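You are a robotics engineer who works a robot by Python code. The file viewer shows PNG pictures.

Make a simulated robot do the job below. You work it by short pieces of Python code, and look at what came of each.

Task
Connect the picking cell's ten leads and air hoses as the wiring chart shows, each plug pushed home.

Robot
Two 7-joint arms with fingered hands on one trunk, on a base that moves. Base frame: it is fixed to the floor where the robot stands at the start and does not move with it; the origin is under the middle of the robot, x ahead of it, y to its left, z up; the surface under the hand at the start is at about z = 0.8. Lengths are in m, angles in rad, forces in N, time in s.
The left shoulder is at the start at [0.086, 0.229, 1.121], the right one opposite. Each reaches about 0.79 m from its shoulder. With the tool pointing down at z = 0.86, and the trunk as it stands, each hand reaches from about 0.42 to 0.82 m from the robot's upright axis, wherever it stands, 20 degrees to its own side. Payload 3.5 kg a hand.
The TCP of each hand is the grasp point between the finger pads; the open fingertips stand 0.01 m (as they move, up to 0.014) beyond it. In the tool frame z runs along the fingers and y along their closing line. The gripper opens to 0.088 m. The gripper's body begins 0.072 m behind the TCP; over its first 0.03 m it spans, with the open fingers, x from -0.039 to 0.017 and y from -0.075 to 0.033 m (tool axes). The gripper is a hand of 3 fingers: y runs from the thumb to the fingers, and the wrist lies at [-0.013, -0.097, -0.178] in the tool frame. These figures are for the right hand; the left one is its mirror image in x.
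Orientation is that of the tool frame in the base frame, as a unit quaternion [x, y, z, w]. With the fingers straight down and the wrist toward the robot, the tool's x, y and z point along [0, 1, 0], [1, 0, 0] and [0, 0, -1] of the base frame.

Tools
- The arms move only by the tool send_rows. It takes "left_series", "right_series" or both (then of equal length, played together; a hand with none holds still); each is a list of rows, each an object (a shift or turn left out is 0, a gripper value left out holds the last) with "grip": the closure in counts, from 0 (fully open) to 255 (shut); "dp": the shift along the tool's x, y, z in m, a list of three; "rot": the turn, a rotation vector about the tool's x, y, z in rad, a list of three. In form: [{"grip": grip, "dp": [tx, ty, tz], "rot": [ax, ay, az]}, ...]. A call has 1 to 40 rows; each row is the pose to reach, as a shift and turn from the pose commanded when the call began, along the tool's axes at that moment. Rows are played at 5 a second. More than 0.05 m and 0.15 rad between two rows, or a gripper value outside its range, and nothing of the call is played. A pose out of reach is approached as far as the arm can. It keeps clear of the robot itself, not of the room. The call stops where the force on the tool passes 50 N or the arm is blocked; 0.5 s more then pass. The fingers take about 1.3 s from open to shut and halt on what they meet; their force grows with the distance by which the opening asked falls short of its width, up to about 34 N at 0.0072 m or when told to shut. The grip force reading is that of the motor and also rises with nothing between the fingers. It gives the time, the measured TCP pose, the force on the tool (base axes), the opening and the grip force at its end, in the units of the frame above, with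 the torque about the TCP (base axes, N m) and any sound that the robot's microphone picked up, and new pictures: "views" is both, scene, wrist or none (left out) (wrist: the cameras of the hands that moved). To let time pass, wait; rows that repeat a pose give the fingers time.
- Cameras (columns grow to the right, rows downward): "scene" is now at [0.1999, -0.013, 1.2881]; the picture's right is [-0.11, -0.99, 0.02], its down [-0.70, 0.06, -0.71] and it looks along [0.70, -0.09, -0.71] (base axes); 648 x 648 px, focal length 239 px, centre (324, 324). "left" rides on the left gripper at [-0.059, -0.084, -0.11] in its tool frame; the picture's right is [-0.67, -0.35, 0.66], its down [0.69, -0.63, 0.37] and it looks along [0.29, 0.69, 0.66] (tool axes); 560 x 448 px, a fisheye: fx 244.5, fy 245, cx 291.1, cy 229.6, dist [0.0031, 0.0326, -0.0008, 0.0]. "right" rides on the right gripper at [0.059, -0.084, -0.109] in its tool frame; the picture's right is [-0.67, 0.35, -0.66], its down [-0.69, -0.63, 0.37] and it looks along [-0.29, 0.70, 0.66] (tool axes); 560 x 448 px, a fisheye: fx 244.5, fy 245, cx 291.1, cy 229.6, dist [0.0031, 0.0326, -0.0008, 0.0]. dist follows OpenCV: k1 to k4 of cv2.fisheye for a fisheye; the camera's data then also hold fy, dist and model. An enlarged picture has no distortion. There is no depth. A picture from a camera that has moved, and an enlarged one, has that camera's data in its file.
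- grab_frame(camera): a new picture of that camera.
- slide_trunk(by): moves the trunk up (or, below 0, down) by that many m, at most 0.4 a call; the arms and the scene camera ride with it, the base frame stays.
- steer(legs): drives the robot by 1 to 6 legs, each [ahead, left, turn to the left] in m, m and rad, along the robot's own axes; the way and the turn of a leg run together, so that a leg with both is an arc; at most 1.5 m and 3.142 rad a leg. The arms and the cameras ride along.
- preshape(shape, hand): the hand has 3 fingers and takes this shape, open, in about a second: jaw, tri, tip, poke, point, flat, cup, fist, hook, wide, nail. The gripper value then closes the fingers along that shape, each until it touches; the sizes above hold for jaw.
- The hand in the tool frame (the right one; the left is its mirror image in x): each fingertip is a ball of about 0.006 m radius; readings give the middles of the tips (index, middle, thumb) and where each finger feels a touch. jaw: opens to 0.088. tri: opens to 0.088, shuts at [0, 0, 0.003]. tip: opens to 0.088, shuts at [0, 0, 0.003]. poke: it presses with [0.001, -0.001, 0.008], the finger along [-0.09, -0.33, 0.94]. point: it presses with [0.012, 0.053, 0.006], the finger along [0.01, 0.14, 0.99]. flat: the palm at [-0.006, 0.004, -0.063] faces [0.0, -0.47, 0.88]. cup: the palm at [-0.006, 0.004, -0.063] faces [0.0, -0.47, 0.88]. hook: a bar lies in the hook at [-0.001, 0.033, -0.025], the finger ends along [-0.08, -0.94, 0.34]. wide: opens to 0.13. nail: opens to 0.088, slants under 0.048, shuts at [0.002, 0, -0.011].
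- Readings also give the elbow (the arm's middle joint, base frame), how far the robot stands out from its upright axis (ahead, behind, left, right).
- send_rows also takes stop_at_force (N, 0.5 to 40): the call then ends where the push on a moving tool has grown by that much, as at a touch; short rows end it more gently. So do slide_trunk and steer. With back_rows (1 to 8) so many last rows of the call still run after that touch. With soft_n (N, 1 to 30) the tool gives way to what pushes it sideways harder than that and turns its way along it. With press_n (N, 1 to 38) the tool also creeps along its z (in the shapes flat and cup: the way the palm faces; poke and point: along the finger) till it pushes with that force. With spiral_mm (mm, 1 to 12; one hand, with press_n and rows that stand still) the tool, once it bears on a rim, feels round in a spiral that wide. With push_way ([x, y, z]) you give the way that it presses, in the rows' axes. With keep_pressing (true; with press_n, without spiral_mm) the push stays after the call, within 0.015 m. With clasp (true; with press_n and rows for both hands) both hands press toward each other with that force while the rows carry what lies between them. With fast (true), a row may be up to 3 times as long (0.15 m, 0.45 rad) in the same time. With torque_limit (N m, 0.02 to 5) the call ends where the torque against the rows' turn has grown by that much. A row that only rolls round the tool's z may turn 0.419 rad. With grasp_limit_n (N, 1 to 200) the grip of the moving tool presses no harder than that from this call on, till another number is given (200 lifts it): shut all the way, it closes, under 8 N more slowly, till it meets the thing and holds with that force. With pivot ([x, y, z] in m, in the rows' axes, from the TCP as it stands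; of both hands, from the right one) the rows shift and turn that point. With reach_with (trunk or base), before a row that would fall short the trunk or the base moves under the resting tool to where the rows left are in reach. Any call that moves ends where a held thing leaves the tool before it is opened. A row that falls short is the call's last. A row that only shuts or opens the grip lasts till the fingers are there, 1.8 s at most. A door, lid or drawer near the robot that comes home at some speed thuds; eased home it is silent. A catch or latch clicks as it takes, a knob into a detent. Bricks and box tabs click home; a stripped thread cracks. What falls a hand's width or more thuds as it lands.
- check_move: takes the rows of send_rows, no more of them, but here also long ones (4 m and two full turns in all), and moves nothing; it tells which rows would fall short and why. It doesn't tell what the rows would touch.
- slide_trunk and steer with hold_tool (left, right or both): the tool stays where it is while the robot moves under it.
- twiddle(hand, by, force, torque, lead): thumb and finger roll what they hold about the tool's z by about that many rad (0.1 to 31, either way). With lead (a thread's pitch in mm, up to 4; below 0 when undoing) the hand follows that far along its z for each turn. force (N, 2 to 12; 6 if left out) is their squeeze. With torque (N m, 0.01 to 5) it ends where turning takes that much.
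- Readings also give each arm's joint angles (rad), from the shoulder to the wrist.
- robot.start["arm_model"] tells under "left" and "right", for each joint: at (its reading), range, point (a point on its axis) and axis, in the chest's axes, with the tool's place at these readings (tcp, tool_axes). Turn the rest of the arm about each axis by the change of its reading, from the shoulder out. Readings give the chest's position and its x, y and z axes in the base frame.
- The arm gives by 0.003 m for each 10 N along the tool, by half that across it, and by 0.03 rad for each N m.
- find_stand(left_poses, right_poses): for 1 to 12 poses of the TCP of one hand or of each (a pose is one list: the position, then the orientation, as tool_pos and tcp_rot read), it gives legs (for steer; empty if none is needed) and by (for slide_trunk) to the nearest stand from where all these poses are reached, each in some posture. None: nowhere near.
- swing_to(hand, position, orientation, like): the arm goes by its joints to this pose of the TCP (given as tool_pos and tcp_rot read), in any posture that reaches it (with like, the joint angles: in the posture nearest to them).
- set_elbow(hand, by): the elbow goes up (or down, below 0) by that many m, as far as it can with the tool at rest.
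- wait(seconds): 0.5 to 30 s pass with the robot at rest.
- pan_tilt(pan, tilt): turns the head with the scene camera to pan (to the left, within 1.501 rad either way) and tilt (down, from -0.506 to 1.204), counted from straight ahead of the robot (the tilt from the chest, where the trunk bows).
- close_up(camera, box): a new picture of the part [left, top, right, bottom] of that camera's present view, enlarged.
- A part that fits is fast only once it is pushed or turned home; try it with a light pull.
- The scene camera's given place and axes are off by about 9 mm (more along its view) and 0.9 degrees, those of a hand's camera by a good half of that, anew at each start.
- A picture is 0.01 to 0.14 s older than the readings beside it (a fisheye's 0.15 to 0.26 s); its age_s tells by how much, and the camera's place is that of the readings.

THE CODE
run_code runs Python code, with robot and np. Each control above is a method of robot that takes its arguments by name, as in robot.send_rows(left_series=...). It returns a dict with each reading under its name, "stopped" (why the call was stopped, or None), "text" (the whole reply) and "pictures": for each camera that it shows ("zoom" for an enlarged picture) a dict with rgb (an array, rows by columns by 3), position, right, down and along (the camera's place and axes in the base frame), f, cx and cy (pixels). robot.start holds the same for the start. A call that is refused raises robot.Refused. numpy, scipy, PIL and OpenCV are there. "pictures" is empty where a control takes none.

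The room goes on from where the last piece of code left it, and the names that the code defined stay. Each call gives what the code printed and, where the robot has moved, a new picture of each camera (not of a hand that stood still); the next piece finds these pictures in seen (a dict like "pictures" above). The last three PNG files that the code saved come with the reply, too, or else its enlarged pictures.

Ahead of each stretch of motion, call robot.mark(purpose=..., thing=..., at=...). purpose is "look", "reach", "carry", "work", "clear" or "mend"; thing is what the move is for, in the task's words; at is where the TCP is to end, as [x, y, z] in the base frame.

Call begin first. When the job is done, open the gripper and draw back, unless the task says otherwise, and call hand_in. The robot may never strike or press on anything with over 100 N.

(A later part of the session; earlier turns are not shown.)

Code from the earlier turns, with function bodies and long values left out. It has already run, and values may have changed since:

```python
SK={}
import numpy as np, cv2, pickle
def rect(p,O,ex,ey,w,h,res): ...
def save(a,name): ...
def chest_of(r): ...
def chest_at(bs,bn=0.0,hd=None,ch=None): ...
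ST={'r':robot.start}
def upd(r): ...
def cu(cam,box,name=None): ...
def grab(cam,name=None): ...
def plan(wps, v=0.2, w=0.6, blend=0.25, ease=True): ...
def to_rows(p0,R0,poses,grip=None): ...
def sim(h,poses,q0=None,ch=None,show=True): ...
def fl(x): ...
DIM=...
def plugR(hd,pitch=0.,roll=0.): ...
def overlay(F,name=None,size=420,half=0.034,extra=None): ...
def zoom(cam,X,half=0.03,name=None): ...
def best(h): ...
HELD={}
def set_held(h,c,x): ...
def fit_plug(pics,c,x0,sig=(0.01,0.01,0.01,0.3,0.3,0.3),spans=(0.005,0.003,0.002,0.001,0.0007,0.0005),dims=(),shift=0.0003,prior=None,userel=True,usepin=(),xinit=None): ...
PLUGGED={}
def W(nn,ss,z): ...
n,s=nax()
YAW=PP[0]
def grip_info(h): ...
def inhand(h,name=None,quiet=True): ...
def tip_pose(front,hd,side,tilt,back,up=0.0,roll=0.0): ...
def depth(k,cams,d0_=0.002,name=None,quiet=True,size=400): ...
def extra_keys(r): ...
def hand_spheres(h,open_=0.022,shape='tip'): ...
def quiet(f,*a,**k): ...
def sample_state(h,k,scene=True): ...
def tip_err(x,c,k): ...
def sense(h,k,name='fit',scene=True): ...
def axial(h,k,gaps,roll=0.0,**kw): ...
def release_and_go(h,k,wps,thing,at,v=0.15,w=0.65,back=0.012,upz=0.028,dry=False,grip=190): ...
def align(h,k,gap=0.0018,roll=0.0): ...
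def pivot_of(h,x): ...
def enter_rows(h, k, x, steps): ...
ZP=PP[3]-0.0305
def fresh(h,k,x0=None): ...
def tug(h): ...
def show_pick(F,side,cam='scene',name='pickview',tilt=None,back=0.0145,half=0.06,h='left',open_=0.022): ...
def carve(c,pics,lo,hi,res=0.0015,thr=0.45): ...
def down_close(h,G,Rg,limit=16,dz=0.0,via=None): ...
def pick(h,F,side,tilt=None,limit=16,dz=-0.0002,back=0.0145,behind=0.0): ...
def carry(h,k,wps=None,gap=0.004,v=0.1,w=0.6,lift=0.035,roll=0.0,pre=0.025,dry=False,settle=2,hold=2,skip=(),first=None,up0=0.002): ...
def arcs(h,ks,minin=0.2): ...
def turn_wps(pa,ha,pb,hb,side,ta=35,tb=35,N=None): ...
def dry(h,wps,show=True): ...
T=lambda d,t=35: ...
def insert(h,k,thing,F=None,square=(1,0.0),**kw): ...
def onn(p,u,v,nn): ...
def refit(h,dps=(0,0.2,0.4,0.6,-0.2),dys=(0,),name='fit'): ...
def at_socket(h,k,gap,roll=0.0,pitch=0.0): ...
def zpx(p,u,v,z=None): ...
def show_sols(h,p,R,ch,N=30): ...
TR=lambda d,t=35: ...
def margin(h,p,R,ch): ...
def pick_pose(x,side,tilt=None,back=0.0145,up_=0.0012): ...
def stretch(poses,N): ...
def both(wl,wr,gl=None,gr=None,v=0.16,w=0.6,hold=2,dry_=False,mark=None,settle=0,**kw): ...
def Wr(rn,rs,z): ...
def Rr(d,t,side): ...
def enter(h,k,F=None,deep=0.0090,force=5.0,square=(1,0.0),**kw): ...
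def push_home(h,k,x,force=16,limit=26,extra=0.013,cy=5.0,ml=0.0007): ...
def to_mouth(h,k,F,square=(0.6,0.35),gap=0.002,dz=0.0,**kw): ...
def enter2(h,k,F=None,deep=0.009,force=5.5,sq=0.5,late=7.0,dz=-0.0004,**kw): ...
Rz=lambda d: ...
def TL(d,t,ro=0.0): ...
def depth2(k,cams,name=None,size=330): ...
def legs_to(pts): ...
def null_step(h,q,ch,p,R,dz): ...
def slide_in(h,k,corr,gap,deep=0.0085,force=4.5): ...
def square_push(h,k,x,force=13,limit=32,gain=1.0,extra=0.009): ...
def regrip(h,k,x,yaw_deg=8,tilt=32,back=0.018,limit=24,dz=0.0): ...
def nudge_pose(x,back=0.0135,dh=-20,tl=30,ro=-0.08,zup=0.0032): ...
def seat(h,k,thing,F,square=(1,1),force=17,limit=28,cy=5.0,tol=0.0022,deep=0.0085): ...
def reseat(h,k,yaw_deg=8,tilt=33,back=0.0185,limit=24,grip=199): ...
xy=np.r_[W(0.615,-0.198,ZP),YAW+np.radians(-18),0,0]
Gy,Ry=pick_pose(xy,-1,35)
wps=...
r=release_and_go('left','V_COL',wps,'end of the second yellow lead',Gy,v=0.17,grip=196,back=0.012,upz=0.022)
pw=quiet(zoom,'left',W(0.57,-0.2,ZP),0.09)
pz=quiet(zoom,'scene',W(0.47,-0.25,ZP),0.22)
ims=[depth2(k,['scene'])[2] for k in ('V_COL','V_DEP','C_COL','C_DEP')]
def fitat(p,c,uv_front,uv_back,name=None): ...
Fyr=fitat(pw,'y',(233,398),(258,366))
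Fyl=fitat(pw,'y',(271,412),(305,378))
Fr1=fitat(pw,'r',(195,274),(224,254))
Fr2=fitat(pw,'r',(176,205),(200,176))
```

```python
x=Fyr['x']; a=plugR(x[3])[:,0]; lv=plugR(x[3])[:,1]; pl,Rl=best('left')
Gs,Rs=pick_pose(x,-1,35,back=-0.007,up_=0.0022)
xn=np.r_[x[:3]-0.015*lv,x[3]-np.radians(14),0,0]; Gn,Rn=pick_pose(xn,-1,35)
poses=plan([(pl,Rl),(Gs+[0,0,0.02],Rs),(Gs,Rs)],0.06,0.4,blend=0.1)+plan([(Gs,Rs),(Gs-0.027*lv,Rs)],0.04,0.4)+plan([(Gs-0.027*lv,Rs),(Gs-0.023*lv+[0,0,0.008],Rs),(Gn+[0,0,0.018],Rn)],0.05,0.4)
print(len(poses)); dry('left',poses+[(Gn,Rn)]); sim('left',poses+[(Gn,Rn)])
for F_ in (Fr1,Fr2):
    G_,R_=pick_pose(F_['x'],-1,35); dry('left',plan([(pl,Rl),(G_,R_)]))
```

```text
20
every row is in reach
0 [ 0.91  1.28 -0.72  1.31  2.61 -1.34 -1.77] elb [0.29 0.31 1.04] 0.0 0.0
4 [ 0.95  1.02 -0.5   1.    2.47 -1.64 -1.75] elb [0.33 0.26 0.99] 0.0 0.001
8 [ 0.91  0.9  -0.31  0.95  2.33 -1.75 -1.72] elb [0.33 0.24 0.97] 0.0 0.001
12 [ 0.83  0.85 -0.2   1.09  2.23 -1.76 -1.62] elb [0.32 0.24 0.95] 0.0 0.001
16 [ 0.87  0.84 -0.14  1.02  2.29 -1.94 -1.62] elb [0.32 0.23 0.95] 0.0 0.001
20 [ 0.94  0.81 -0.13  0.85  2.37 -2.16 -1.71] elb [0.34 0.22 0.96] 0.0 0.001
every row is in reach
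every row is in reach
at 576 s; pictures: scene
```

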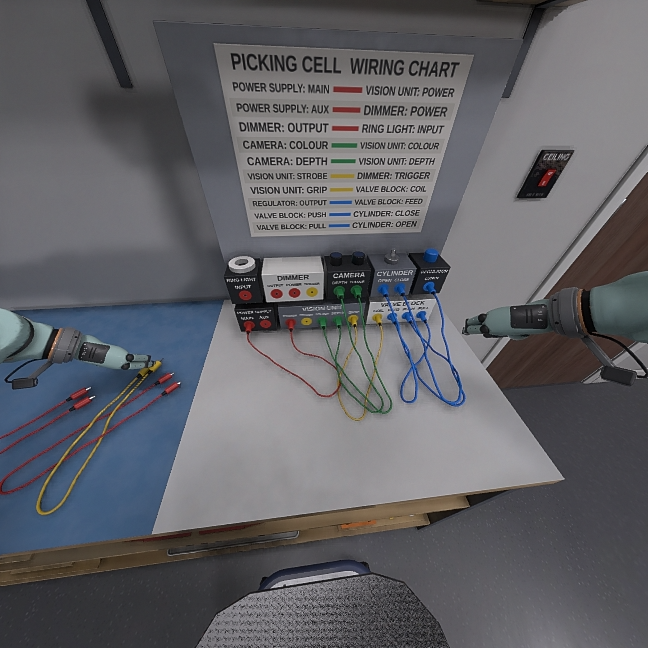

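```python
robot.mark(purpose='reach',thing='end of the second yellow lead, nudged free of its neighbour',at=fl(Gn))
r=upd(robot.send_rows(left_series=to_rows(pl,Rl,poses+[poses[-1]]*2,196),stop_at_force=5)); print(r['stopped'],r['left_ft_force'])
pw=quiet(zoom,'left',xn[:3]-0.015*a,0.05); save(pw['rgb'],'a')
q=quiet(zoom,'left',xn[:3]-0.012*a,0.035)
F=max([fit_plug([q],'y',xn+np.r_[dl*lv,dy,0,0],sig=(.005,.005,.002,.2,.05,.05),spans=(0.004,0.003,0.002,0.001,0.0007,0.0005),shift=0.0002) for dl in (-0.005,0,0.005,0.01) for dy in (0,-0.2,0.2)],key=lambda F:F['score']); Fy=F
x=F['x']; print('n %.4f s %.4f z %.4f hd %.1f pitch %.1f'%(x[:3]@n,x[:3]@s,x[2],np.degrees(x[3]-YAW),np.degrees(x[4])),F['inl']); overlay(F,'fit',size=400);
```

```text
None [-0.6, -0.3, -0.4]
n 0.6059 s -0.1928 z 0.8066 hd -33.2 pitch -0.0 ['b0 79/79 0.02', 'r0 43/45 0.04']
at 582 s; pictures: scene, left, a.png, fit.png
```

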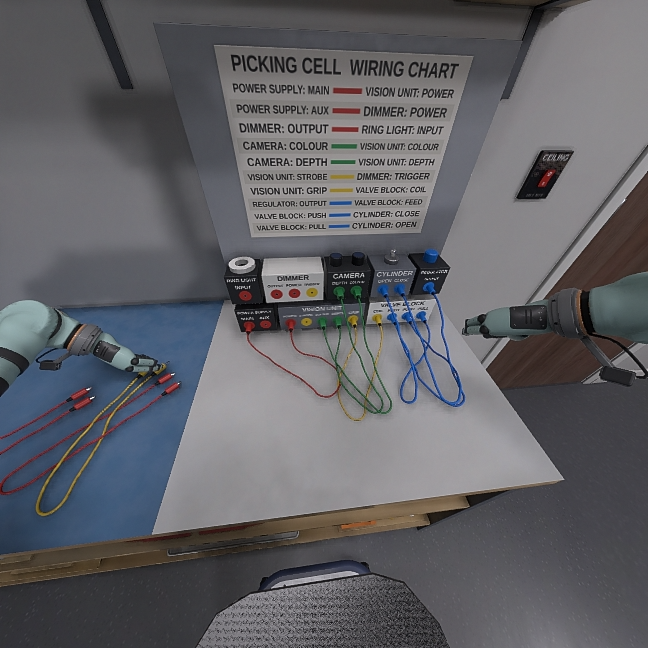

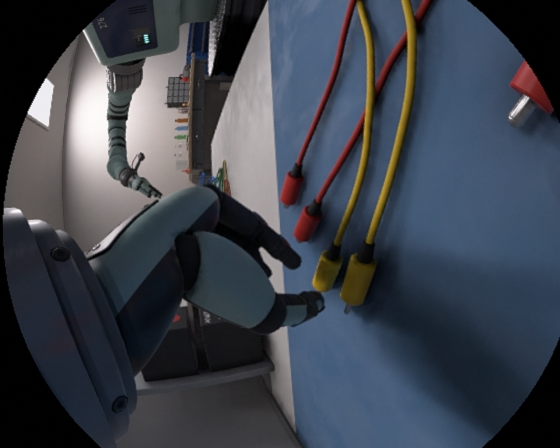

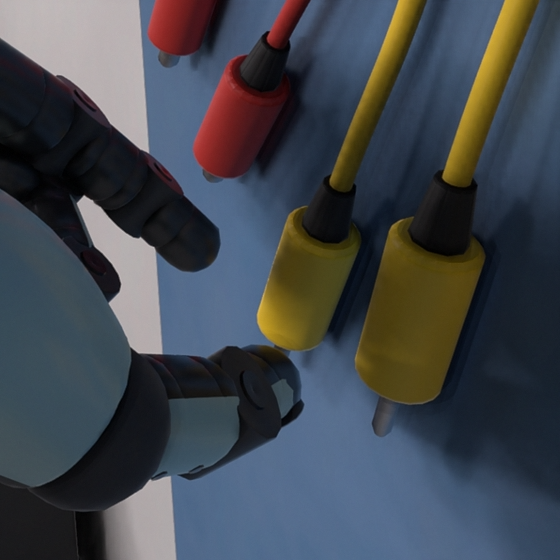

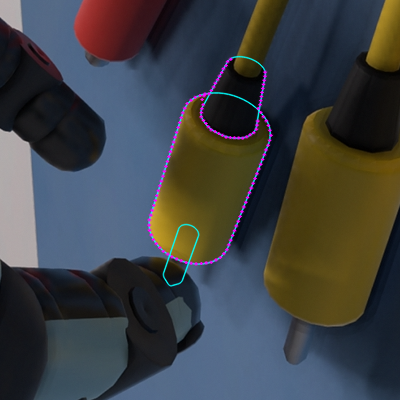

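```python
import inspect
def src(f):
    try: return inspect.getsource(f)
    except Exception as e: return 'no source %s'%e
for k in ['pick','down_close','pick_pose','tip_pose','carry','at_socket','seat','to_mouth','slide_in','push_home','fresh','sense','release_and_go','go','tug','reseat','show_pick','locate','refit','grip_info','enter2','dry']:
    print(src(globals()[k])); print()
```

```text
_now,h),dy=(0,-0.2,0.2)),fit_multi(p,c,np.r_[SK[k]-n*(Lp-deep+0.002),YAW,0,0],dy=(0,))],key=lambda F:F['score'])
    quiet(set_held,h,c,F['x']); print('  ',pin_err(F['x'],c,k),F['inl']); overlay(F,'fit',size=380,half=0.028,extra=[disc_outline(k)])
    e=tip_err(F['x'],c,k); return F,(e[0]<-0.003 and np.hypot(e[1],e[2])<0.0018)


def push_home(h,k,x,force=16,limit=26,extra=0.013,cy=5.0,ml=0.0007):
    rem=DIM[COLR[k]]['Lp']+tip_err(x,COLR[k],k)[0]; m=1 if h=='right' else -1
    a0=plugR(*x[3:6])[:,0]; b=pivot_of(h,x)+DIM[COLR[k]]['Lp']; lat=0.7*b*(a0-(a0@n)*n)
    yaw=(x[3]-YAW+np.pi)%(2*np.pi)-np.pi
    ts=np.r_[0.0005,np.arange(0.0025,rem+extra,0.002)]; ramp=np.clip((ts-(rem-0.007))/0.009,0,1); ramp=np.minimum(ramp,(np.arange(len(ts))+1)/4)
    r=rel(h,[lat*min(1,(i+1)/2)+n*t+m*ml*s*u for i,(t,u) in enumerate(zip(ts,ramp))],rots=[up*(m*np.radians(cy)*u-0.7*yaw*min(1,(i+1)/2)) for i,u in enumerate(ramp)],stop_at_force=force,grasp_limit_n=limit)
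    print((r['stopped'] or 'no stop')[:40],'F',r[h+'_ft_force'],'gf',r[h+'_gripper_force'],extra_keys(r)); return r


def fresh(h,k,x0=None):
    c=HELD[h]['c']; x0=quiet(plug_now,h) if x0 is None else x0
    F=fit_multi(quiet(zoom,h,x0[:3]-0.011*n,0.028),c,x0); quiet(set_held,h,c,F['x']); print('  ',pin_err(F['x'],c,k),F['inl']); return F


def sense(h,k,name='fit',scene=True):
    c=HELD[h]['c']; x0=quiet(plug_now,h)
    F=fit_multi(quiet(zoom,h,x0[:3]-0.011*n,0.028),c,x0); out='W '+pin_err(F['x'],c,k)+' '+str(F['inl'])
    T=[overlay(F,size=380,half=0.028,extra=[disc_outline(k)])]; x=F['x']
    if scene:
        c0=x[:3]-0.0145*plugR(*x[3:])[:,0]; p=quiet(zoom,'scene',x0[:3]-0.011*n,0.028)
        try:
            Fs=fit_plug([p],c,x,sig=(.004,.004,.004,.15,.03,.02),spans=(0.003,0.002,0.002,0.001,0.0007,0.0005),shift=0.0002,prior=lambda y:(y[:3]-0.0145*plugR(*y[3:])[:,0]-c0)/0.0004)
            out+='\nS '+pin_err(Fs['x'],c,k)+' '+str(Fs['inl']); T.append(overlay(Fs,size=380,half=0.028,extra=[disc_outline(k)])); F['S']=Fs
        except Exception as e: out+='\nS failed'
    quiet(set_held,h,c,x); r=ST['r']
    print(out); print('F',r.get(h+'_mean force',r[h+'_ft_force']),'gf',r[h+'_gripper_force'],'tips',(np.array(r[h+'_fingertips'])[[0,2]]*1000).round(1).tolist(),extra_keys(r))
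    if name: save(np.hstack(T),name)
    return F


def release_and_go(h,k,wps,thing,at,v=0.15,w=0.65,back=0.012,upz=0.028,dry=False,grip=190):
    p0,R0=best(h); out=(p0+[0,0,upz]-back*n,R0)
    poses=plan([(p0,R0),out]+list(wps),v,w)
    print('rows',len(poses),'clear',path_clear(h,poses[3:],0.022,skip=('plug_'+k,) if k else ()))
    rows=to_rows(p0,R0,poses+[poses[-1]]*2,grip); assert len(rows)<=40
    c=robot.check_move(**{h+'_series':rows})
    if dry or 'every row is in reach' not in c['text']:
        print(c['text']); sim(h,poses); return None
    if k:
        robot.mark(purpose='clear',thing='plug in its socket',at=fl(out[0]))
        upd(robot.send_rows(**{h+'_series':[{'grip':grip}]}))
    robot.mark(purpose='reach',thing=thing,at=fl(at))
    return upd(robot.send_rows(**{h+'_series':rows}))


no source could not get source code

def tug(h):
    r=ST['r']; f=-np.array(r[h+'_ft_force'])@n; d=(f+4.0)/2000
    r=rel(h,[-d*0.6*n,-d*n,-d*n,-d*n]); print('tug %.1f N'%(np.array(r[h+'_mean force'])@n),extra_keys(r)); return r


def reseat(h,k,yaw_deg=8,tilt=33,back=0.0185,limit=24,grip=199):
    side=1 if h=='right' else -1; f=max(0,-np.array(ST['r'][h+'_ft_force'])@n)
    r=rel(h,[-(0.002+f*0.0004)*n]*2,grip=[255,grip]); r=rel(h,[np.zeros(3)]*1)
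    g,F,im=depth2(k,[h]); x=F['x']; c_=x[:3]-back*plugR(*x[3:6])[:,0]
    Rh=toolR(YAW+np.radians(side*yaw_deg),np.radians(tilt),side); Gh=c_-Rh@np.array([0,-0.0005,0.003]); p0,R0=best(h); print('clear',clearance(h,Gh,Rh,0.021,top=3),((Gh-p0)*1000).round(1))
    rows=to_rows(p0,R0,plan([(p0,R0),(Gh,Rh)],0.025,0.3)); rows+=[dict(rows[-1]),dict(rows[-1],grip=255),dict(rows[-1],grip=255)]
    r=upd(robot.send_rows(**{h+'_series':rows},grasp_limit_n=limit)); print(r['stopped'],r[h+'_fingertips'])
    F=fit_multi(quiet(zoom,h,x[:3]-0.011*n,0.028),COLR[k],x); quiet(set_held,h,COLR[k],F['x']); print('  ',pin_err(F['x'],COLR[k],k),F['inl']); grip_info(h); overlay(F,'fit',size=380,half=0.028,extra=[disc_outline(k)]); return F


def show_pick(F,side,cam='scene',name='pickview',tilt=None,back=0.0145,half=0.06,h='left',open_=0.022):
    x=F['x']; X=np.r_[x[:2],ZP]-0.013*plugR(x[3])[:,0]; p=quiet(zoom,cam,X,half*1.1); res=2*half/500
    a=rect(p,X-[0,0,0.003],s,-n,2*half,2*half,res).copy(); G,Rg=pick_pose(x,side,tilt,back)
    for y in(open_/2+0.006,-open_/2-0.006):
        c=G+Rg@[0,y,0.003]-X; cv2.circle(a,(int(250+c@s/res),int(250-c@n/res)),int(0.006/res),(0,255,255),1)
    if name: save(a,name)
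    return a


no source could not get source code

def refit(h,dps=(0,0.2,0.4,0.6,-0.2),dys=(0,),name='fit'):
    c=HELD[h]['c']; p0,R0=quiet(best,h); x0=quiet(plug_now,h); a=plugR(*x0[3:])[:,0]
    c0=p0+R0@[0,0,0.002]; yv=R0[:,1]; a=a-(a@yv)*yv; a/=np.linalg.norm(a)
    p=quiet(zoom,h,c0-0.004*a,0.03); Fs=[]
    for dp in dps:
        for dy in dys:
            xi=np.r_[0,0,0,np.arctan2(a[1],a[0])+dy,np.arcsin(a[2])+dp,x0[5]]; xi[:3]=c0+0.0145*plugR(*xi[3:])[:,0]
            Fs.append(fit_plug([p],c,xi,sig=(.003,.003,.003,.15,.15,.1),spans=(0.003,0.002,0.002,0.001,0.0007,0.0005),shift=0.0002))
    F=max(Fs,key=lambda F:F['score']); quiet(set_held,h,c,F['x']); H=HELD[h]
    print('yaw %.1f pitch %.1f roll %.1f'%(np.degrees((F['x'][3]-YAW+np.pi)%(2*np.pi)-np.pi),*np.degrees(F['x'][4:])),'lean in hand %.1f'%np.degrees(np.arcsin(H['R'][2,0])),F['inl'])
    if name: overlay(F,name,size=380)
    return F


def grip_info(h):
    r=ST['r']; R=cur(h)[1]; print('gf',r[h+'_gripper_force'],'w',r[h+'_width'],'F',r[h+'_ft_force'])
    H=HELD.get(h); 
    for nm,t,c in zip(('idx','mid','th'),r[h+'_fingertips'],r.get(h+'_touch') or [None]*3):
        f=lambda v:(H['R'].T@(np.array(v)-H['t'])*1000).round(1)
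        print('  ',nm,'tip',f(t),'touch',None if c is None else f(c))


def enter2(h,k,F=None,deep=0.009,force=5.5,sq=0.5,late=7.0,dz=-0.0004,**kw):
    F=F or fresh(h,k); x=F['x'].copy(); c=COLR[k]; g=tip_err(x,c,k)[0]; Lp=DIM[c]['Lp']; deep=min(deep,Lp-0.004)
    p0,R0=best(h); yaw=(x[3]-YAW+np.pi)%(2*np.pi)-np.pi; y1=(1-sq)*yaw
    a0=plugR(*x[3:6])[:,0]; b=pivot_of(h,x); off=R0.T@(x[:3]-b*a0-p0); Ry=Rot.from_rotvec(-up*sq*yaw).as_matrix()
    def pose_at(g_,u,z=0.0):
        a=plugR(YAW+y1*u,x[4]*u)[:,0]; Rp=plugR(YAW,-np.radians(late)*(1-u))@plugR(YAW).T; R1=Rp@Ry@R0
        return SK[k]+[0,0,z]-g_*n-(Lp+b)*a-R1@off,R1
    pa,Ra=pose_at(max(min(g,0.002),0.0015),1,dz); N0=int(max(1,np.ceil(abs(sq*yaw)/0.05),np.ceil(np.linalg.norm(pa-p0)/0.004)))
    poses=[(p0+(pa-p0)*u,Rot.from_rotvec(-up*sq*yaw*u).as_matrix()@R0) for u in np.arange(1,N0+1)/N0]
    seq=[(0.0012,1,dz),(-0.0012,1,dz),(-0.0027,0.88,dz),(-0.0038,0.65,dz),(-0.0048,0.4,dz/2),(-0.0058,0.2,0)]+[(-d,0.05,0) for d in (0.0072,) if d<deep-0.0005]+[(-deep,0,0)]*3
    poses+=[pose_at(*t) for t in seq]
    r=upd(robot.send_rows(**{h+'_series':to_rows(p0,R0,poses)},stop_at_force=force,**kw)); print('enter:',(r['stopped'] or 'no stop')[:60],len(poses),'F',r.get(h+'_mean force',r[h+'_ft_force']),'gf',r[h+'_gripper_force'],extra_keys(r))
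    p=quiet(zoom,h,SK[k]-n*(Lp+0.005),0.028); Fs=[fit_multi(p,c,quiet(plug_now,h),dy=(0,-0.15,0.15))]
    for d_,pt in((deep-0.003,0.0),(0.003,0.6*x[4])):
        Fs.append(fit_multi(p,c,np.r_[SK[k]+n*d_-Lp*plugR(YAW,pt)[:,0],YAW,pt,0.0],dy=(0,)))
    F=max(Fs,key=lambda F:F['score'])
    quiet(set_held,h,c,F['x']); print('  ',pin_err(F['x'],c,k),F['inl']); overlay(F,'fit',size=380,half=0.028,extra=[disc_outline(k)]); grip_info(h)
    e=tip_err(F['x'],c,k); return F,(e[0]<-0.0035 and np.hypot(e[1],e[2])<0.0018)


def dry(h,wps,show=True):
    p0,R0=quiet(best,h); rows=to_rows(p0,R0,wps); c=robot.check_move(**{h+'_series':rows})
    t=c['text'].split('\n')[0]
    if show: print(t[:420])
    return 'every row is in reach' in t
at 582 s; pictures: none, as the robot has not moved
```

```python
p=grab('scene','scene'); pl=grab('left','left')
X=W(0.56,-0.22,ZP)
z=quiet(zoom,'scene',X,0.22)
a=rect(z,X-[0,0,0.003],s,-n,0.44,0.40,0.0005); save(a,'top')
print(Fy['x'],Fyl['x'])
print(best('left'))
```

```text
[ 0.6288  0.0945  0.8066 -0.7387 -0.0008 -0.    ] [ 0.6312  0.1283  0.8072 -0.5877 -0.0005 -0.    ]
(array([0.6209, 0.1056, 0.8289]), array([[ 0.5743, -0.7137,  0.401 ],
       [-0.587 , -0.7005, -0.406 ],
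       [ 0.5706, -0.0022, -0.8212]]))
at 582 s; pictures: scene.png, left.png, top.png
```

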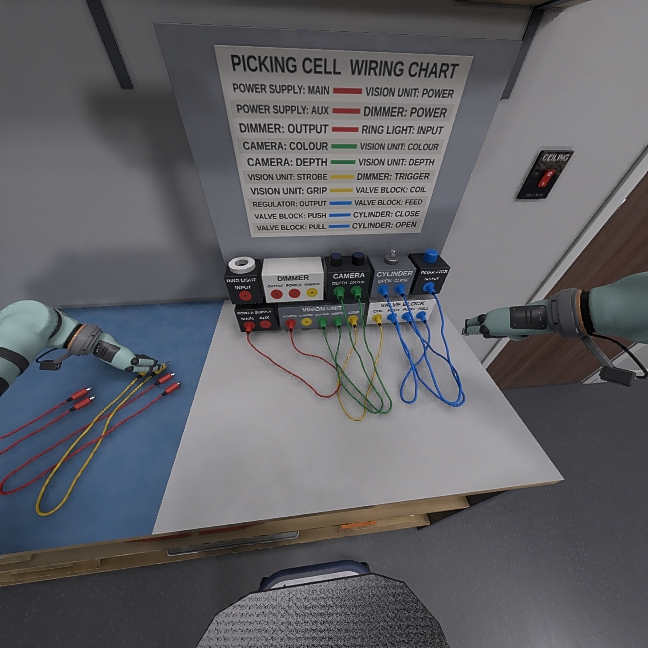

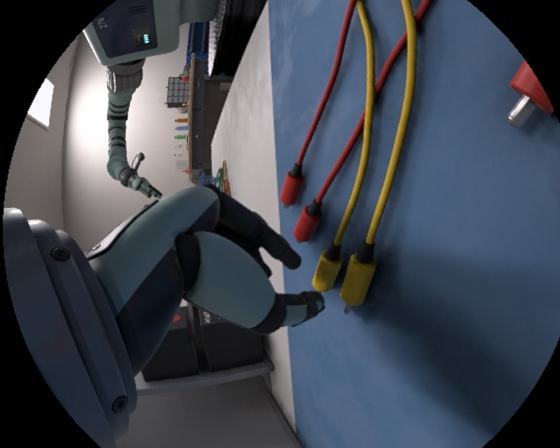

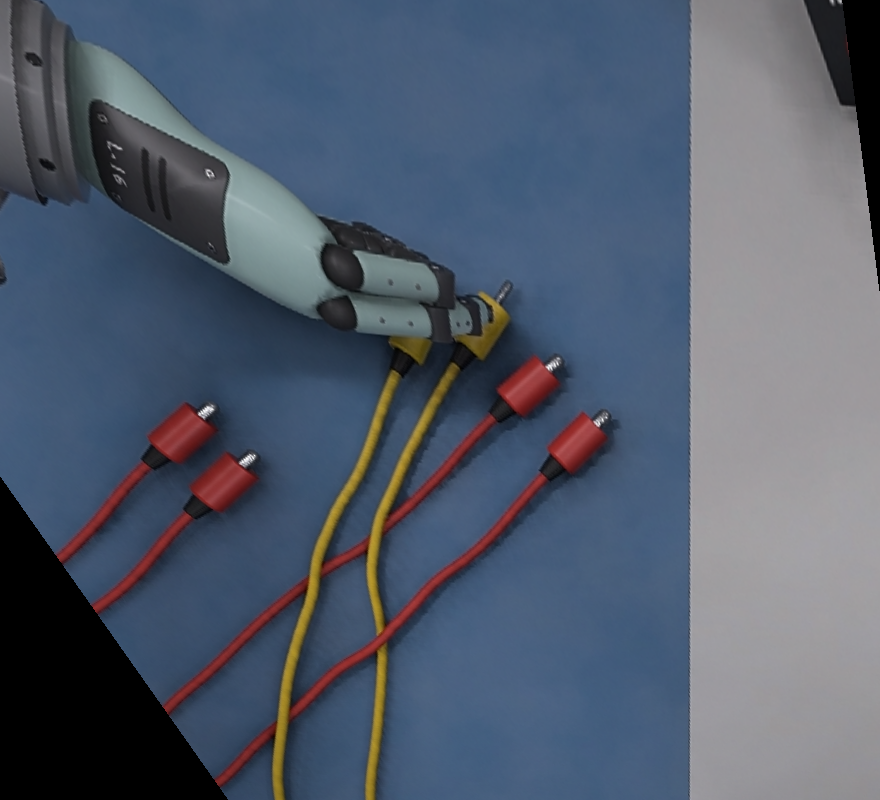

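```python
def pick2(h,F,side,tilt=35,limit=20,dz=-0.0015,back=0.0145,bias=0.0,via=None):
    G,Rg=pick_pose(F['x'],side,tilt,back); G=G+Rg[:,1]*bias
    r=down_close(h,G,Rg,limit,dz,via)
    quiet(set_held,h,F['c'],F['x']); Fh=inhand(h,'fit'); d=Fh['x']-F['x']; d[3]=(d[3]+np.pi)%(2*np.pi)-np.pi
    print('moved',(d[:3]*1000).round(1),np.degrees(d[3:]).round(1),Fh['inl'],'tcp err',((best(h)[0]-G)*1000).round(1)); grip_info(h)
    return r[h+'_gripper_force']>4 and r[h+'_width']>0.004
G,Rg=pick_pose(Fy['x'],-1,35); print(((G-best('left')[0])*1000).round(1))
robot.mark(purpose='reach',thing='yellow lead plug for VISION UNIT: STROBE',at=fl(G))
print(pick2('left',Fy,-1,35,limit=20,dz=-0.0015,bias=0.0012))
```

```text
[ -4.5  -0.6 -18.7]
moved [1.2 4.7 5.8] [17.7 11.5  0. ] ['b0 26/40 0.08', 'r0 31/41 0.14'] tcp err [-2.1 -0.5 -1.1]
gf 20.0 w 0.0161 F [-0.4, 0.9, 4.5]
   idx tip [-21.4 -13.1  -1.6] touch [-19.1 -10.5  -2.5]
   mid tip [-27.8   6.7  45.8] touch None
   th tip [-13.2   6.1  -0.8] touch [-15.7   3.   -0.8]
True
at 584 s; pictures: scene, left, fit.png
```

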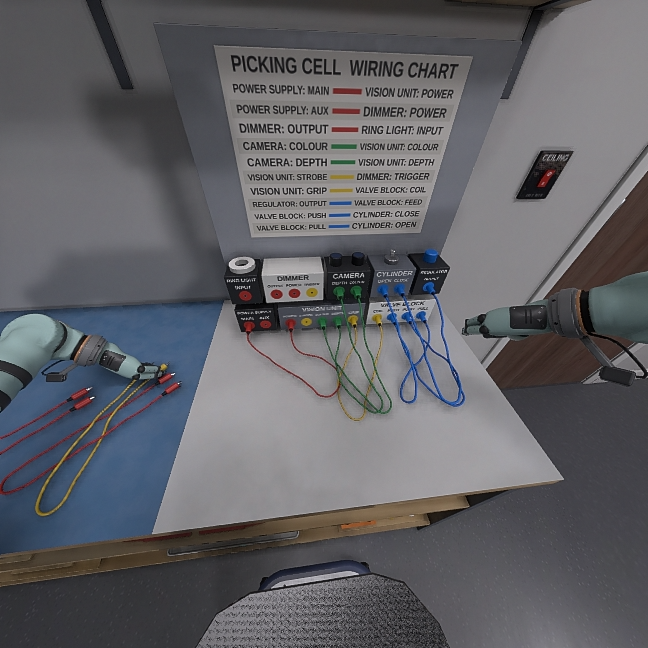

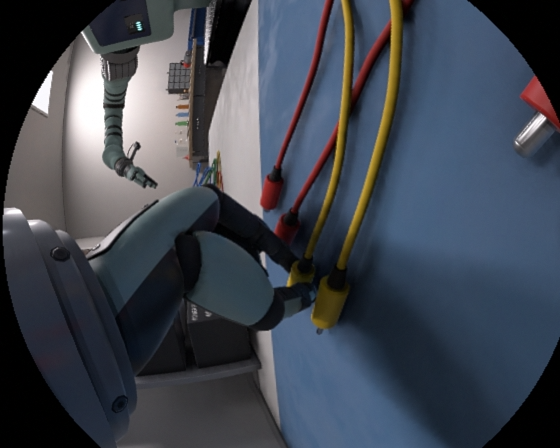

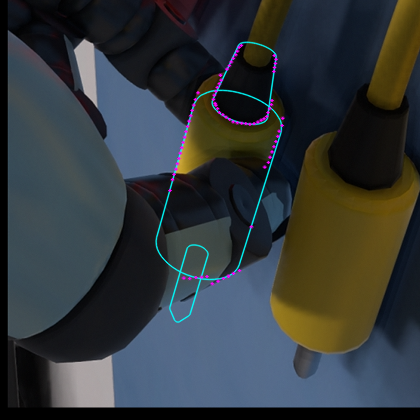

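```python
h='left'
x0=Fy['x'].copy()
ps=quiet(zoom,'scene',x0[:3]-0.012*plugR(x0[3])[:,0],0.035); pw=quiet(zoom,'left',x0[:3]-0.012*plugR(x0[3])[:,0],0.03)
Fs=fit_plug([ps],'y',x0,sig=(.003,.003,.002,.15,.05,.05),spans=(0.003,0.002,0.002,0.001,0.0007,0.0005),shift=0.0002)
Fw=fit_plug([pw],'y',x0,sig=(.002,.002,.001,.1,.05,.05),spans=(0.002,0.001,0.0007,0.0005),shift=0.0002)
for F in (Fs,Fw):
    d=F['x']-x0; print((d[:3]*1000).round(1),np.degrees(d[3:]).round(1),F['inl'])
save(np.hstack([overlay(Fs,size=450),overlay(Fw,size=450)]),'fit')
quiet(set_held,h,'y',Fs['x']); grip_info(h)
```

```text
[-0.7 -3.  -2.4] [-0.8 -0.6 -0. ] ['b0 35/39 0.06', 'r0 4/7 0.25']
[ 1.8 -0.8  0.3] [ 0.8 -3.7 -0. ] ['b0 25/55 0.37', 'r0 2/6 0.52']
gf 20.0 w 0.0161 F [-0.4, 0.9, 4.5]
   idx tip [-19.3 -12.1   2.2] touch [-17.8  -8.9   1.8]
   mid tip [-41.    1.8  47.1] touch None
   th tip [-18.    8.6   4.7] touch [-19.3   4.9   4.1]
at 584 s; pictures: fit.png
```

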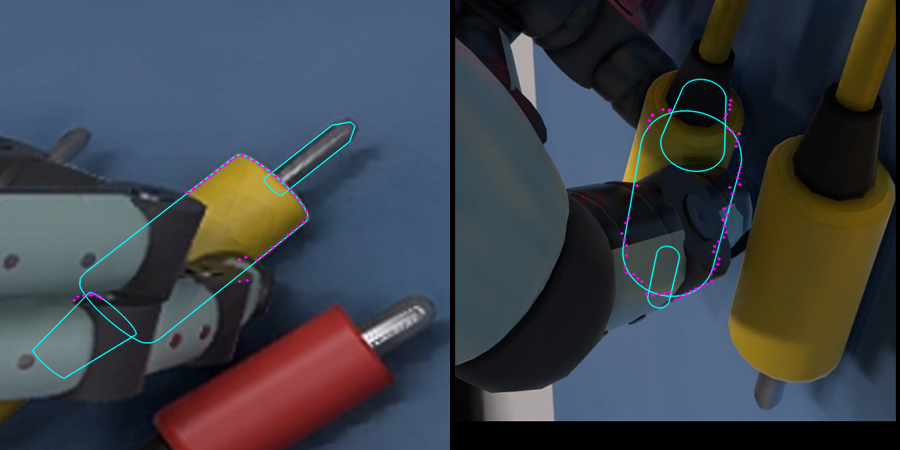

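```python
Fs_=[]
for dx in (0,-0.003,-0.006,0.003):
  for ds in (0,-0.002,-0.004):
    xi=x0.copy(); xi[:3]+=plugR(x0[3])[:,0]*dx+plugR(x0[3])[:,1]*ds; xi[2]=ZP
    Fs_.append(fit_plug([pw],'y',xi,sig=(.003,.003,.001,.1,.05,.05),spans=(0.002,0.001,0.0007,0.0005),shift=0.0002))
Fs_.sort(key=lambda F:-F['score'])
for F in Fs_[:4]:
    d=F['x']-x0; print((plugR(x0[3]).T@d[:3]*1000).round(1),np.degrees(d[3:]).round(1),F['inl'],round(F['score'],1))
save(np.hstack([overlay(F,size=400) for F in Fs_[:3]]),'fit')
quiet(set_held,h,'y',Fs_[0]['x']); grip_info(h)
```

```text
[-1.4 -4.8  0.2] [-1.3 -0.3 -0. ] ['b0 41/43 0.02', 'r0 40/41 0.05'] 81
[-1.4 -4.8  0.1] [-1.3 -0.3 -0. ] ['b0 41/44 0.02', 'r0 40/41 0.05'] 81
[-1.5 -4.7  0.2] [-1.2 -0.3 -0. ] ['b0 41/43 0.02', 'r0 40/41 0.06'] 81
[-1.5 -4.7  0.2] [-1.3 -0.3 -0. ] ['b0 41/43 0.02', 'r0 40/41 0.05'] 81
gf 20.0 w 0.0161 F [-0.4, 0.9, 4.5]
   idx tip [-16.2 -10.1  -0.2] touch [-14.8  -6.9  -0.7]
   mid tip [-37.8   3.6  44.8] touch None
   th tip [-15.1  10.6   2.2] touch [-16.4   6.9   1.7]
at 584 s; pictures: fit.png
```

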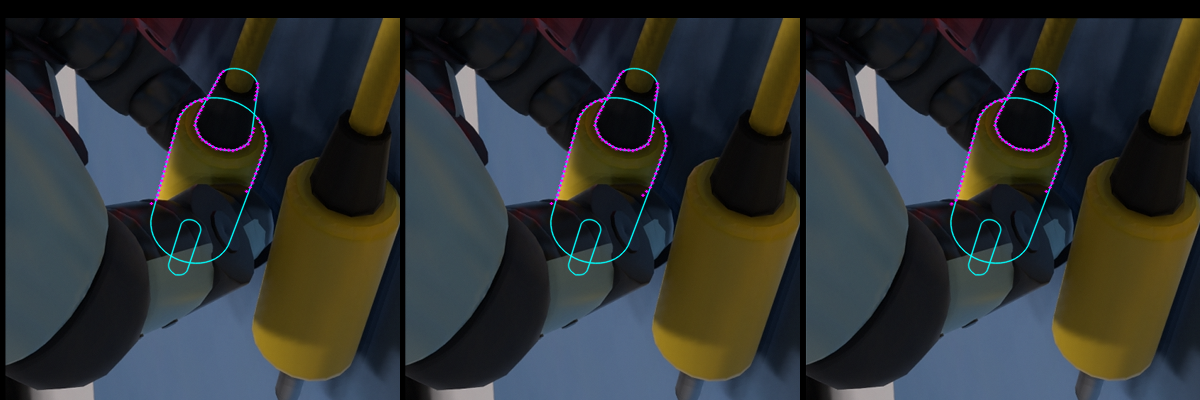

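```python
k='V_STR'; h='left'
p0,R0=best(h)
wps=[(W(0.585,-0.08,0.865),T(-36,38)),(W(0.60,0.07,0.875),T(-22,38)),(W(0.625,0.155,0.855),T(-5,37))]
first=[(p0+[0,0,0.028]+0.01*s,R0)]
carry(h,k,wps,gap=0.008,v=0.1,first=first,dry=True,pre=0.018)
print(PLUGGED.keys())
```

```text
rows 26 clear [(11, 'th2', 'plug_V_POW'), (13, 'dip', 'plug_V_COL'), (14, 'pip', 'plug_V_COL'), (17, 'th', 'plug_V_POW')] home [('pip', 'plug_V_COL', 6), ('idx', 'units', 8), ('th', 'units', 9), ('th2', 'plug_V_POW', 10)]
every row is in reach
left fingertips at the last pose, as now bent (base frame): [[0.625, -0.281, 0.834], [0.605, -0.264, 0.879], [0.629, -0.26, 0.836]]
0 [ 0.93  0.98 -0.47  0.95  2.54 -1.84 -1.83] elb [0.32 0.25 0.98] 0.0 0.001
4 [ 0.89  0.93 -0.3   1.07  2.46 -1.92 -1.66] elb [0.32 0.25 0.97] 0.0 0.001
8 [ 0.87  0.84 -0.25  1.29  2.34 -1.85 -1.51] elb [0.32 0.23 0.95] 0.0 0.001
12 [ 0.89  0.73 -0.28  1.45  2.12 -1.7  -1.35] elb [0.33 0.2  0.93] 0.0 0.0
16 [ 0.94  0.6  -0.36  1.54  1.84 -1.53 -1.14] elb [0.34 0.16 0.92] 0.0 0.0
20 [ 1.01  0.45 -0.47  1.52  1.46 -1.35 -0.87] elb [0.35 0.11 0.92] 0.0 0.0
24 [ 1.11  0.29 -0.54  1.28  1.18 -1.19 -0.7 ] elb [0.36 0.05 0.93] 0.0 0.0
25 [ 1.13  0.29 -0.54  1.25  1.18 -1.18 -0.71] elb [0.36 0.05 0.93] 0.0 0.0
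dict_keys(['V_GRIP', 'COIL', 'PULL', 'V_POW', 'MAIN', 'V_DEP', 'C_DEP', 'PUSH', 'FEED', 'REG', 'CLOSE', 'OPEN', 'C_COL', 'V_COL'])
at 584 s; pictures: scene
```

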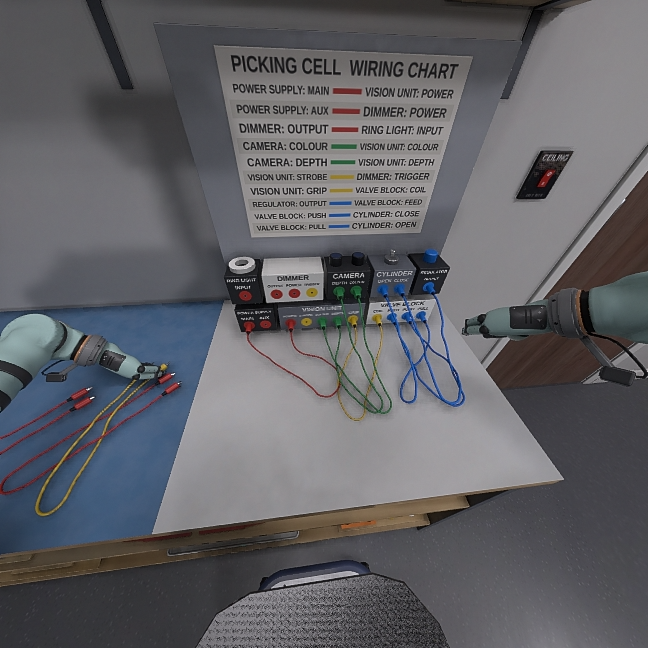

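```python
robot.mark(purpose='carry',thing='yellow lead plug to VISION UNIT: STROBE',at=fl(at_socket(h,k,0.008)[0]))
r=carry(h,k,wps,gap=0.008,v=0.1,first=first,pre=0.018)
print(r['stopped'],extra_keys(r),r['left_gripper_force'],r['left_width'])
refit(h,name=None); Fh=sense(h,k,scene=False); grip_info(h)
```

```text
rows 26 clear [(11, 'th2', 'plug_V_POW'), (13, 'dip', 'plug_V_COL'), (14, 'pip', 'plug_V_COL'), (17, 'th', 'plug_V_POW')] home [('pip', 'plug_V_COL', 6), ('idx', 'units', 8), ('th', 'units', 9), ('th2', 'plug_V_POW', 10)]
None {'stops so far': 1} 8.8 0.0134
yaw 0.3 pitch 6.7 roll 0.4 lean in hand 28.9 ['b0 39/39 0.01', 'r0 41/41 0.05']
W tip gap 6.5 right 1.7 up -0.6 mm; yaw 0.3 pitch 6.7 roll 0.4 ['b0 39/39 0.01', 'r0 42/42 0.06']
F [-0.13, 0.44, -0.22] gf 8.8 tips [[0.0, 11.2, 2.9], [-1.4, -10.4, 2.6]] {'stops so far': 1}
gf 8.8 w 0.0134 F [-0.1, 0.6, -1.1]
   idx tip [-14.6 -10.2   1.3] touch [-15.   -6.9   1. ]
   mid tip [-34.8   2.9  51.7] touch None
   th tip [-16.3  11.3   0.8] touch [-17.3   7.5   0.7]
at 593 s; pictures: scene, left, fit.png
```

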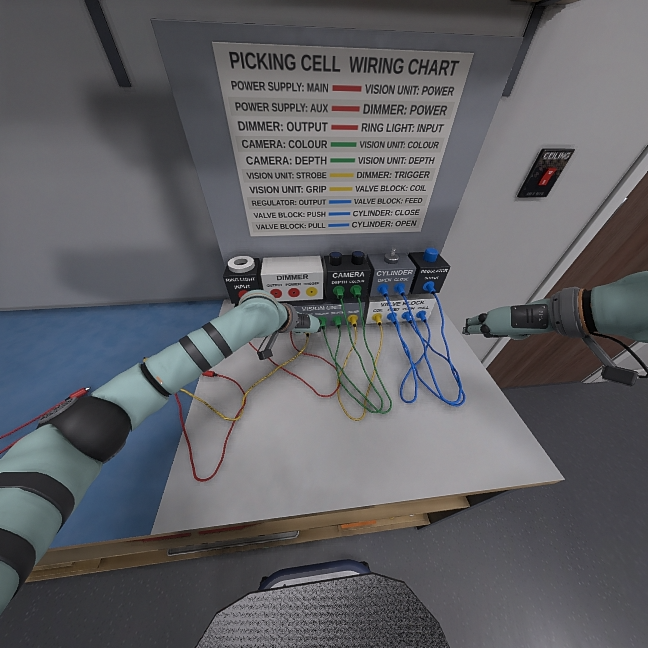

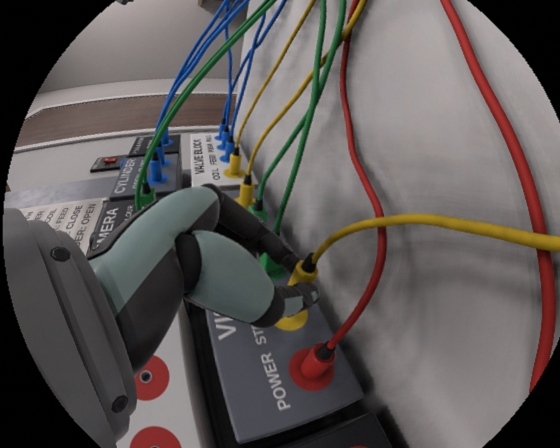

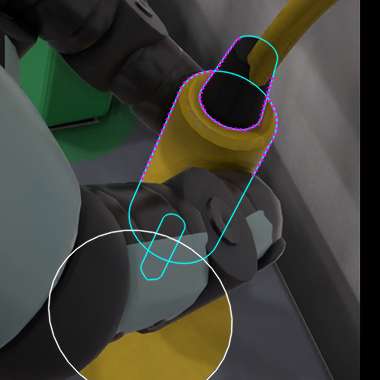

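```python
F,ok=seat(h,k,'yellow plug into VISION UNIT: STROBE',Fh,square=(1,0.8),force=16,limit=26,cy=5)
print(ok)
```

```text
tip gap 2.1 right 1.1 up -0.2 mm; yaw -3.3 pitch 2.9 roll 0.5 ['b0 41/41 0.02', 'r0 47/47 0.04']
slide: stopped in row 9 (left hand): the force  10 F [0.7, 0.4, -1.0] gf 20.1 [-0.0003, -0.0099, 0.0007] {'stops so far': 1}
   tip gap -5.5 right -0.6 up 0.5 mm; yaw -1.2 pitch 2.9 roll 0.4 ['b0 38/38 0.02', 'r0 46/46 0.04']
stopped in row 11 (left hand): the force F [-8.7, 3.0, 0.1] gf 25.9 {'heard': 'snap', 'stops so far': 1}
V_STR shoulder gap -0.0 mm +-0.29 ['b0 33/34 0.04', 'r0 43/44 0.05']
gf 25.9 w 0.012 F [-8.7, 3.0, 0.1]
   idx tip [-12.7  -8.9   2.7] touch [-13.6  -5.8   2. ]
   mid tip [-32.4   3.7  52. ] touch None
   th tip [-15.6   9.7   1.9] touch [-14.4   7.2   2.4]
True
at 600 s; pictures: scene, left, fit.png
```

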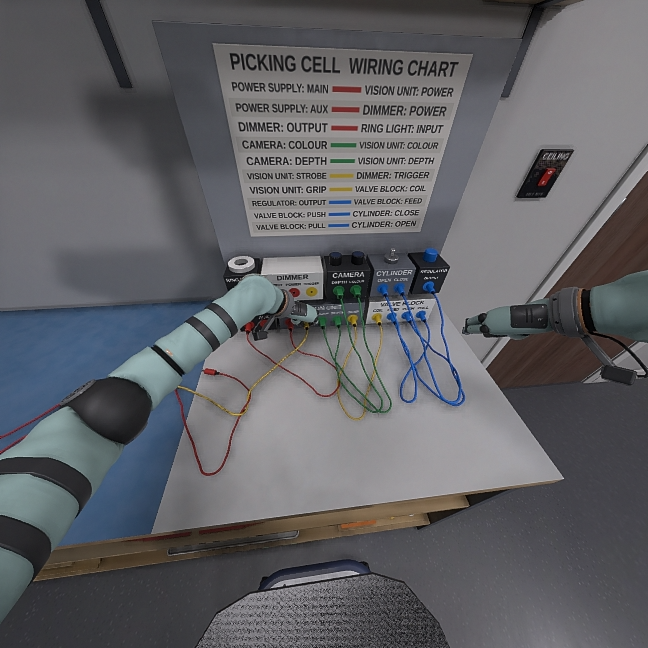

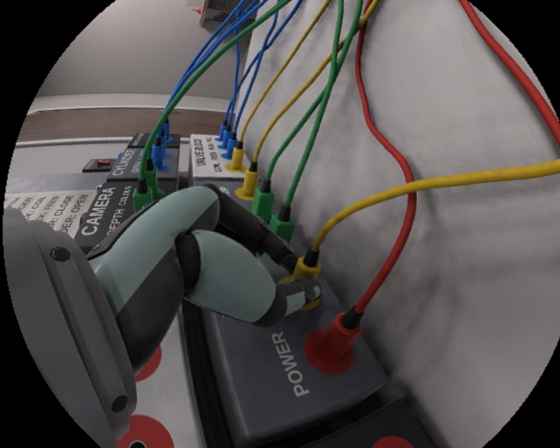

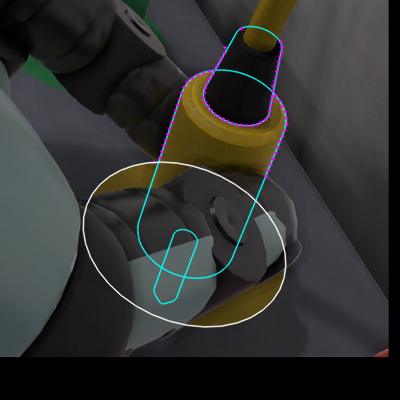

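```python
print(PLUGGED['V_COL'] if not isinstance(PLUGGED['V_COL'],dict) else PLUGGED['V_COL'].keys())
PLUGGED[k]=PLUGGED['V_COL']
robot.mark(purpose='work',thing='light pull on the plug in VISION UNIT: STROBE',at=fl(best(h)[0]))
tug(h); g,F=depth(k,[h],name=None); print(g)
z=cu('scene',[100,320,290,510],'z')
```

```text
G2b
tug 4.0 N {'stops so far': 1}
V_STR shoulder gap -0.0 mm +-0.30 ['b0 33/34 0.03', 'r0 43/45 0.04']
-3.4225075865607058e-06
at 600 s; pictures: scene, z.png
```

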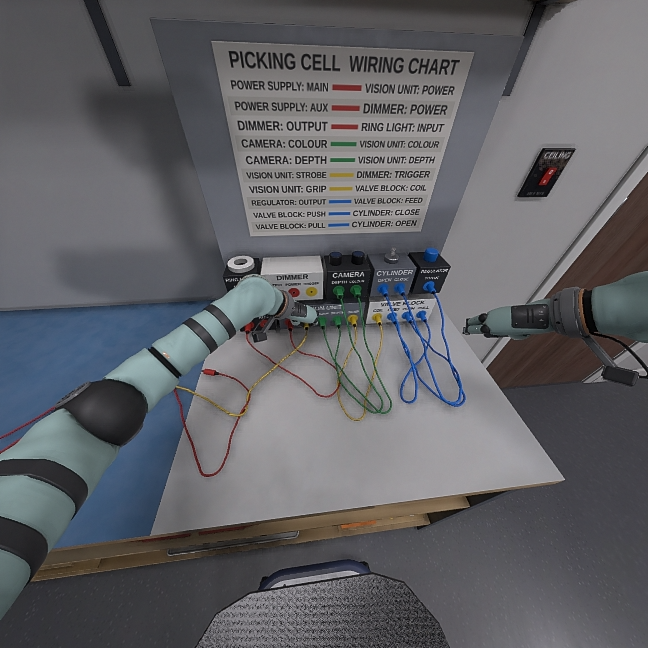

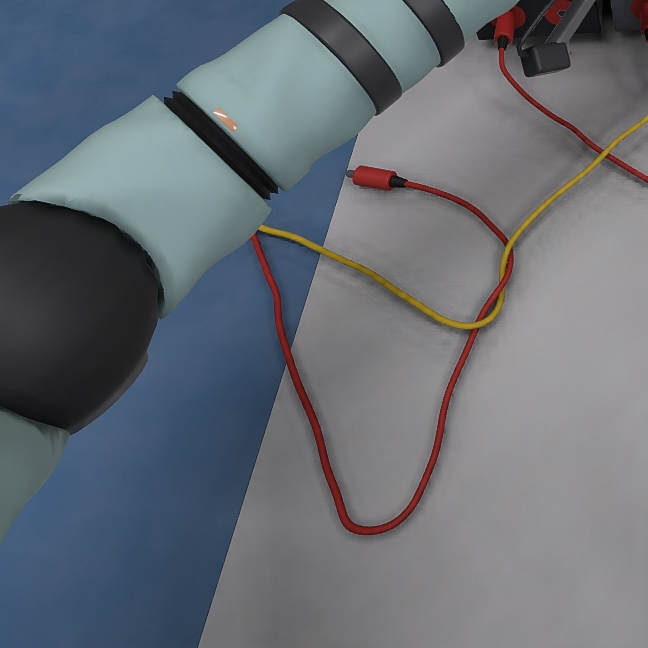

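```python
PLUGGED[k]='Y1a'
def ns(X): return np.round([X@n,X@s],3)
pts=[(648,118),(603,155),(545,205),(507,250),(500,300),(470,325),(420,305),(370,272),(310,245),(260,230)]
P=[zpx(z,u,v,0.803) for u,v in pts]
print([ns(x).tolist() for x in P]); L=sum(np.linalg.norm(P[i+1]-P[i]) for i in range(len(P)-1))+np.linalg.norm(P[0]-(SK[k]-0.036*n)); print('visible',L)
print('red plug',ns(zpx(z,355,176)),ns(zpx(z,395,181)),'red other',ns(zpx(z,255,238,0.803)),ns(zpx(z,275,295,0.803)))
ch=chest_of(ST['r']); q=np.array(ST['r']['left_joints'] if 'left_joints' in ST['r'] else [0]*7)
print([k_ for k_ in ST['r'].keys()])
```

```text
[[0.585, 0.126], [0.555, 0.094], [0.517, 0.056], [0.485, 0.034], [0.451, 0.034], [0.437, 0.018], [0.453, -0.015], [0.478, -0.05], [0.501, -0.092], [0.516, -0.128]]
visible 0.45152573026059695
red plug [ 0.55  -0.074] [ 0.543 -0.046] red other [ 0.51  -0.129] [ 0.468 -0.104]
['stopped', 'text', 'clock', 'left_tool_pos', 'left_tcp_rot', 'left_ft_force', 'left_mean force', 'left_ft_torque', 'left_width', 'left_gripper_force', 'left_shape', 'left_fingertips', 'left_touch', 'left_joint angles', 'left_elbow', 'right_tool_pos', 'right_tcp_rot', 'right_ft_force', 'right_mean force', 'right_ft_torque', 'right_width', 'right_gripper_force', 'right_shape', 'right_fingertips', 'right_joint angles', 'right_elbow', "left joints allow a turn about the tool's z of", 'trunk travel left (down, up)', 'robot x, y, heading', 'stands out', 'chest position', 'chest axes', 'head pan, tilt', 'stops so far', 'pictures']
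at 600 s; pictures: none, as the robot has not moved
```

```python
print([ (j['range']) for j in robot.start['arm_model']['left']['joints']] if 'joints' in robot.start['arm_model']['left'] else robot.start['arm_model']['left'].keys())
p0,R0=best(h)
for hd in (20,50,80):
    wps=[(W(0.57,0.02,0.92),T(8,36)),(W(0.56,-0.235,0.875),T(hd,35))]
    poses=plan([(p0,R0),(p0+[0,0,0.028]-0.012*n,R0)]+wps,0.17,0.65); print(hd,len(poses)); sim(h,poses[::1],show=True) 
```

```text
dict_keys(['at', 'range', 'point', 'axis', 'slides', 'tcp', 'tool_axes'])
20 16
0 [ 1.34  0.4  -0.81  1.04  1.57 -1.07 -0.84] elb [0.39 0.05 0.99] 0.0 0.0
4 [ 1.19  0.77 -0.78  1.68  1.44 -1.15 -0.39] elb [0.38 0.17 0.99] 0.0 0.0
8 [ 0.95  1.14 -0.63  2.    1.44 -1.07 -0.32] elb [0.32 0.28 1.01] 0.0 0.0
12 [ 0.66  1.39 -0.47  1.9   1.66 -0.83 -0.69] elb [0.25 0.34 1.04] 0.0 0.0
15 [ 0.51  1.45 -0.37  1.79  1.84 -0.77 -0.93] elb [0.23 0.35 1.05] 0.0 0.0
50 16
0 [ 1.34  0.4  -0.81  1.04  1.57 -1.07 -0.84] elb [0.39 0.05 0.99] 0.0 0.0
4 [ 1.19  0.77 -0.78  1.68  1.44 -1.15 -0.39] elb [0.38 0.17 0.99] 0.0 0.0
8 [ 0.96  1.12 -0.65  2.03  1.32 -1.13 -0.11] elb [0.32 0.27 1.01] 0.0 0.0
12 [ 0.7   1.34 -0.51  2.04  1.15 -1.05  0.13] elb [0.26 0.33 1.03] 0.0 0.0
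15 [ 0.59  1.41 -0.46  1.98  1.08 -1.01  0.24] elb [0.24 0.34 1.04] 0.0 0.0
80 18
0 [ 1.34  0.4  -0.81  1.04  1.57 -1.07 -0.84] elb [0.39 0.05 0.99] 0.0 0.0
4 [ 1.19  0.77 -0.78  1.69  1.44 -1.15 -0.39] elb [0.38 0.17 0.99] 0.0 0.0
8 [ 0.99  1.08 -0.67  2.05  1.25 -1.21  0.03] elb [0.33 0.26 1.01] 0.0 0.0
12 [ 0.86  1.19 -0.62  2.1   1.04 -1.42  0.56] elb [0.3  0.3  1.01] 0.0 0.0
16 [ 0.8   1.24 -0.6   1.99  1.01 -1.66  0.96] elb [0.28 0.31 1.02] 0.0 0.0
17 [ 0.8   1.24 -0.61  1.98  1.02 -1.67  0.98] elb [0.28 0.31 1.02] 0.0 0.0
at 600 s; pictures: none, as the robot has not moved
```

```python
wps=[(W(0.57,0.02,0.915),T(10,36)),(W(0.555,-0.235,0.875),T(45,35))]
r=release_and_go(h,k,wps,'other plug of the yellow lead',wps[-1][0],v=0.17)
print(r['stopped'],extra_keys(r))
X=W(0.54,-0.16,ZP); z=quiet(zoom,'scene',X,0.22); a=rect(z,X-[0,0,0.003],s,-n,0.44,0.40,0.0005); save(a,'top')
```

```text
rows 16 clear [(40, 'idx', 'plug_V_POW'), (48, 'th', 'plug_V_POW'), (52, 'dip', 'plug_V_POW'), (58, 'idx', 'units')]
None {'stops so far': 1}
at 607 s; pictures: scene, left, top.png
```

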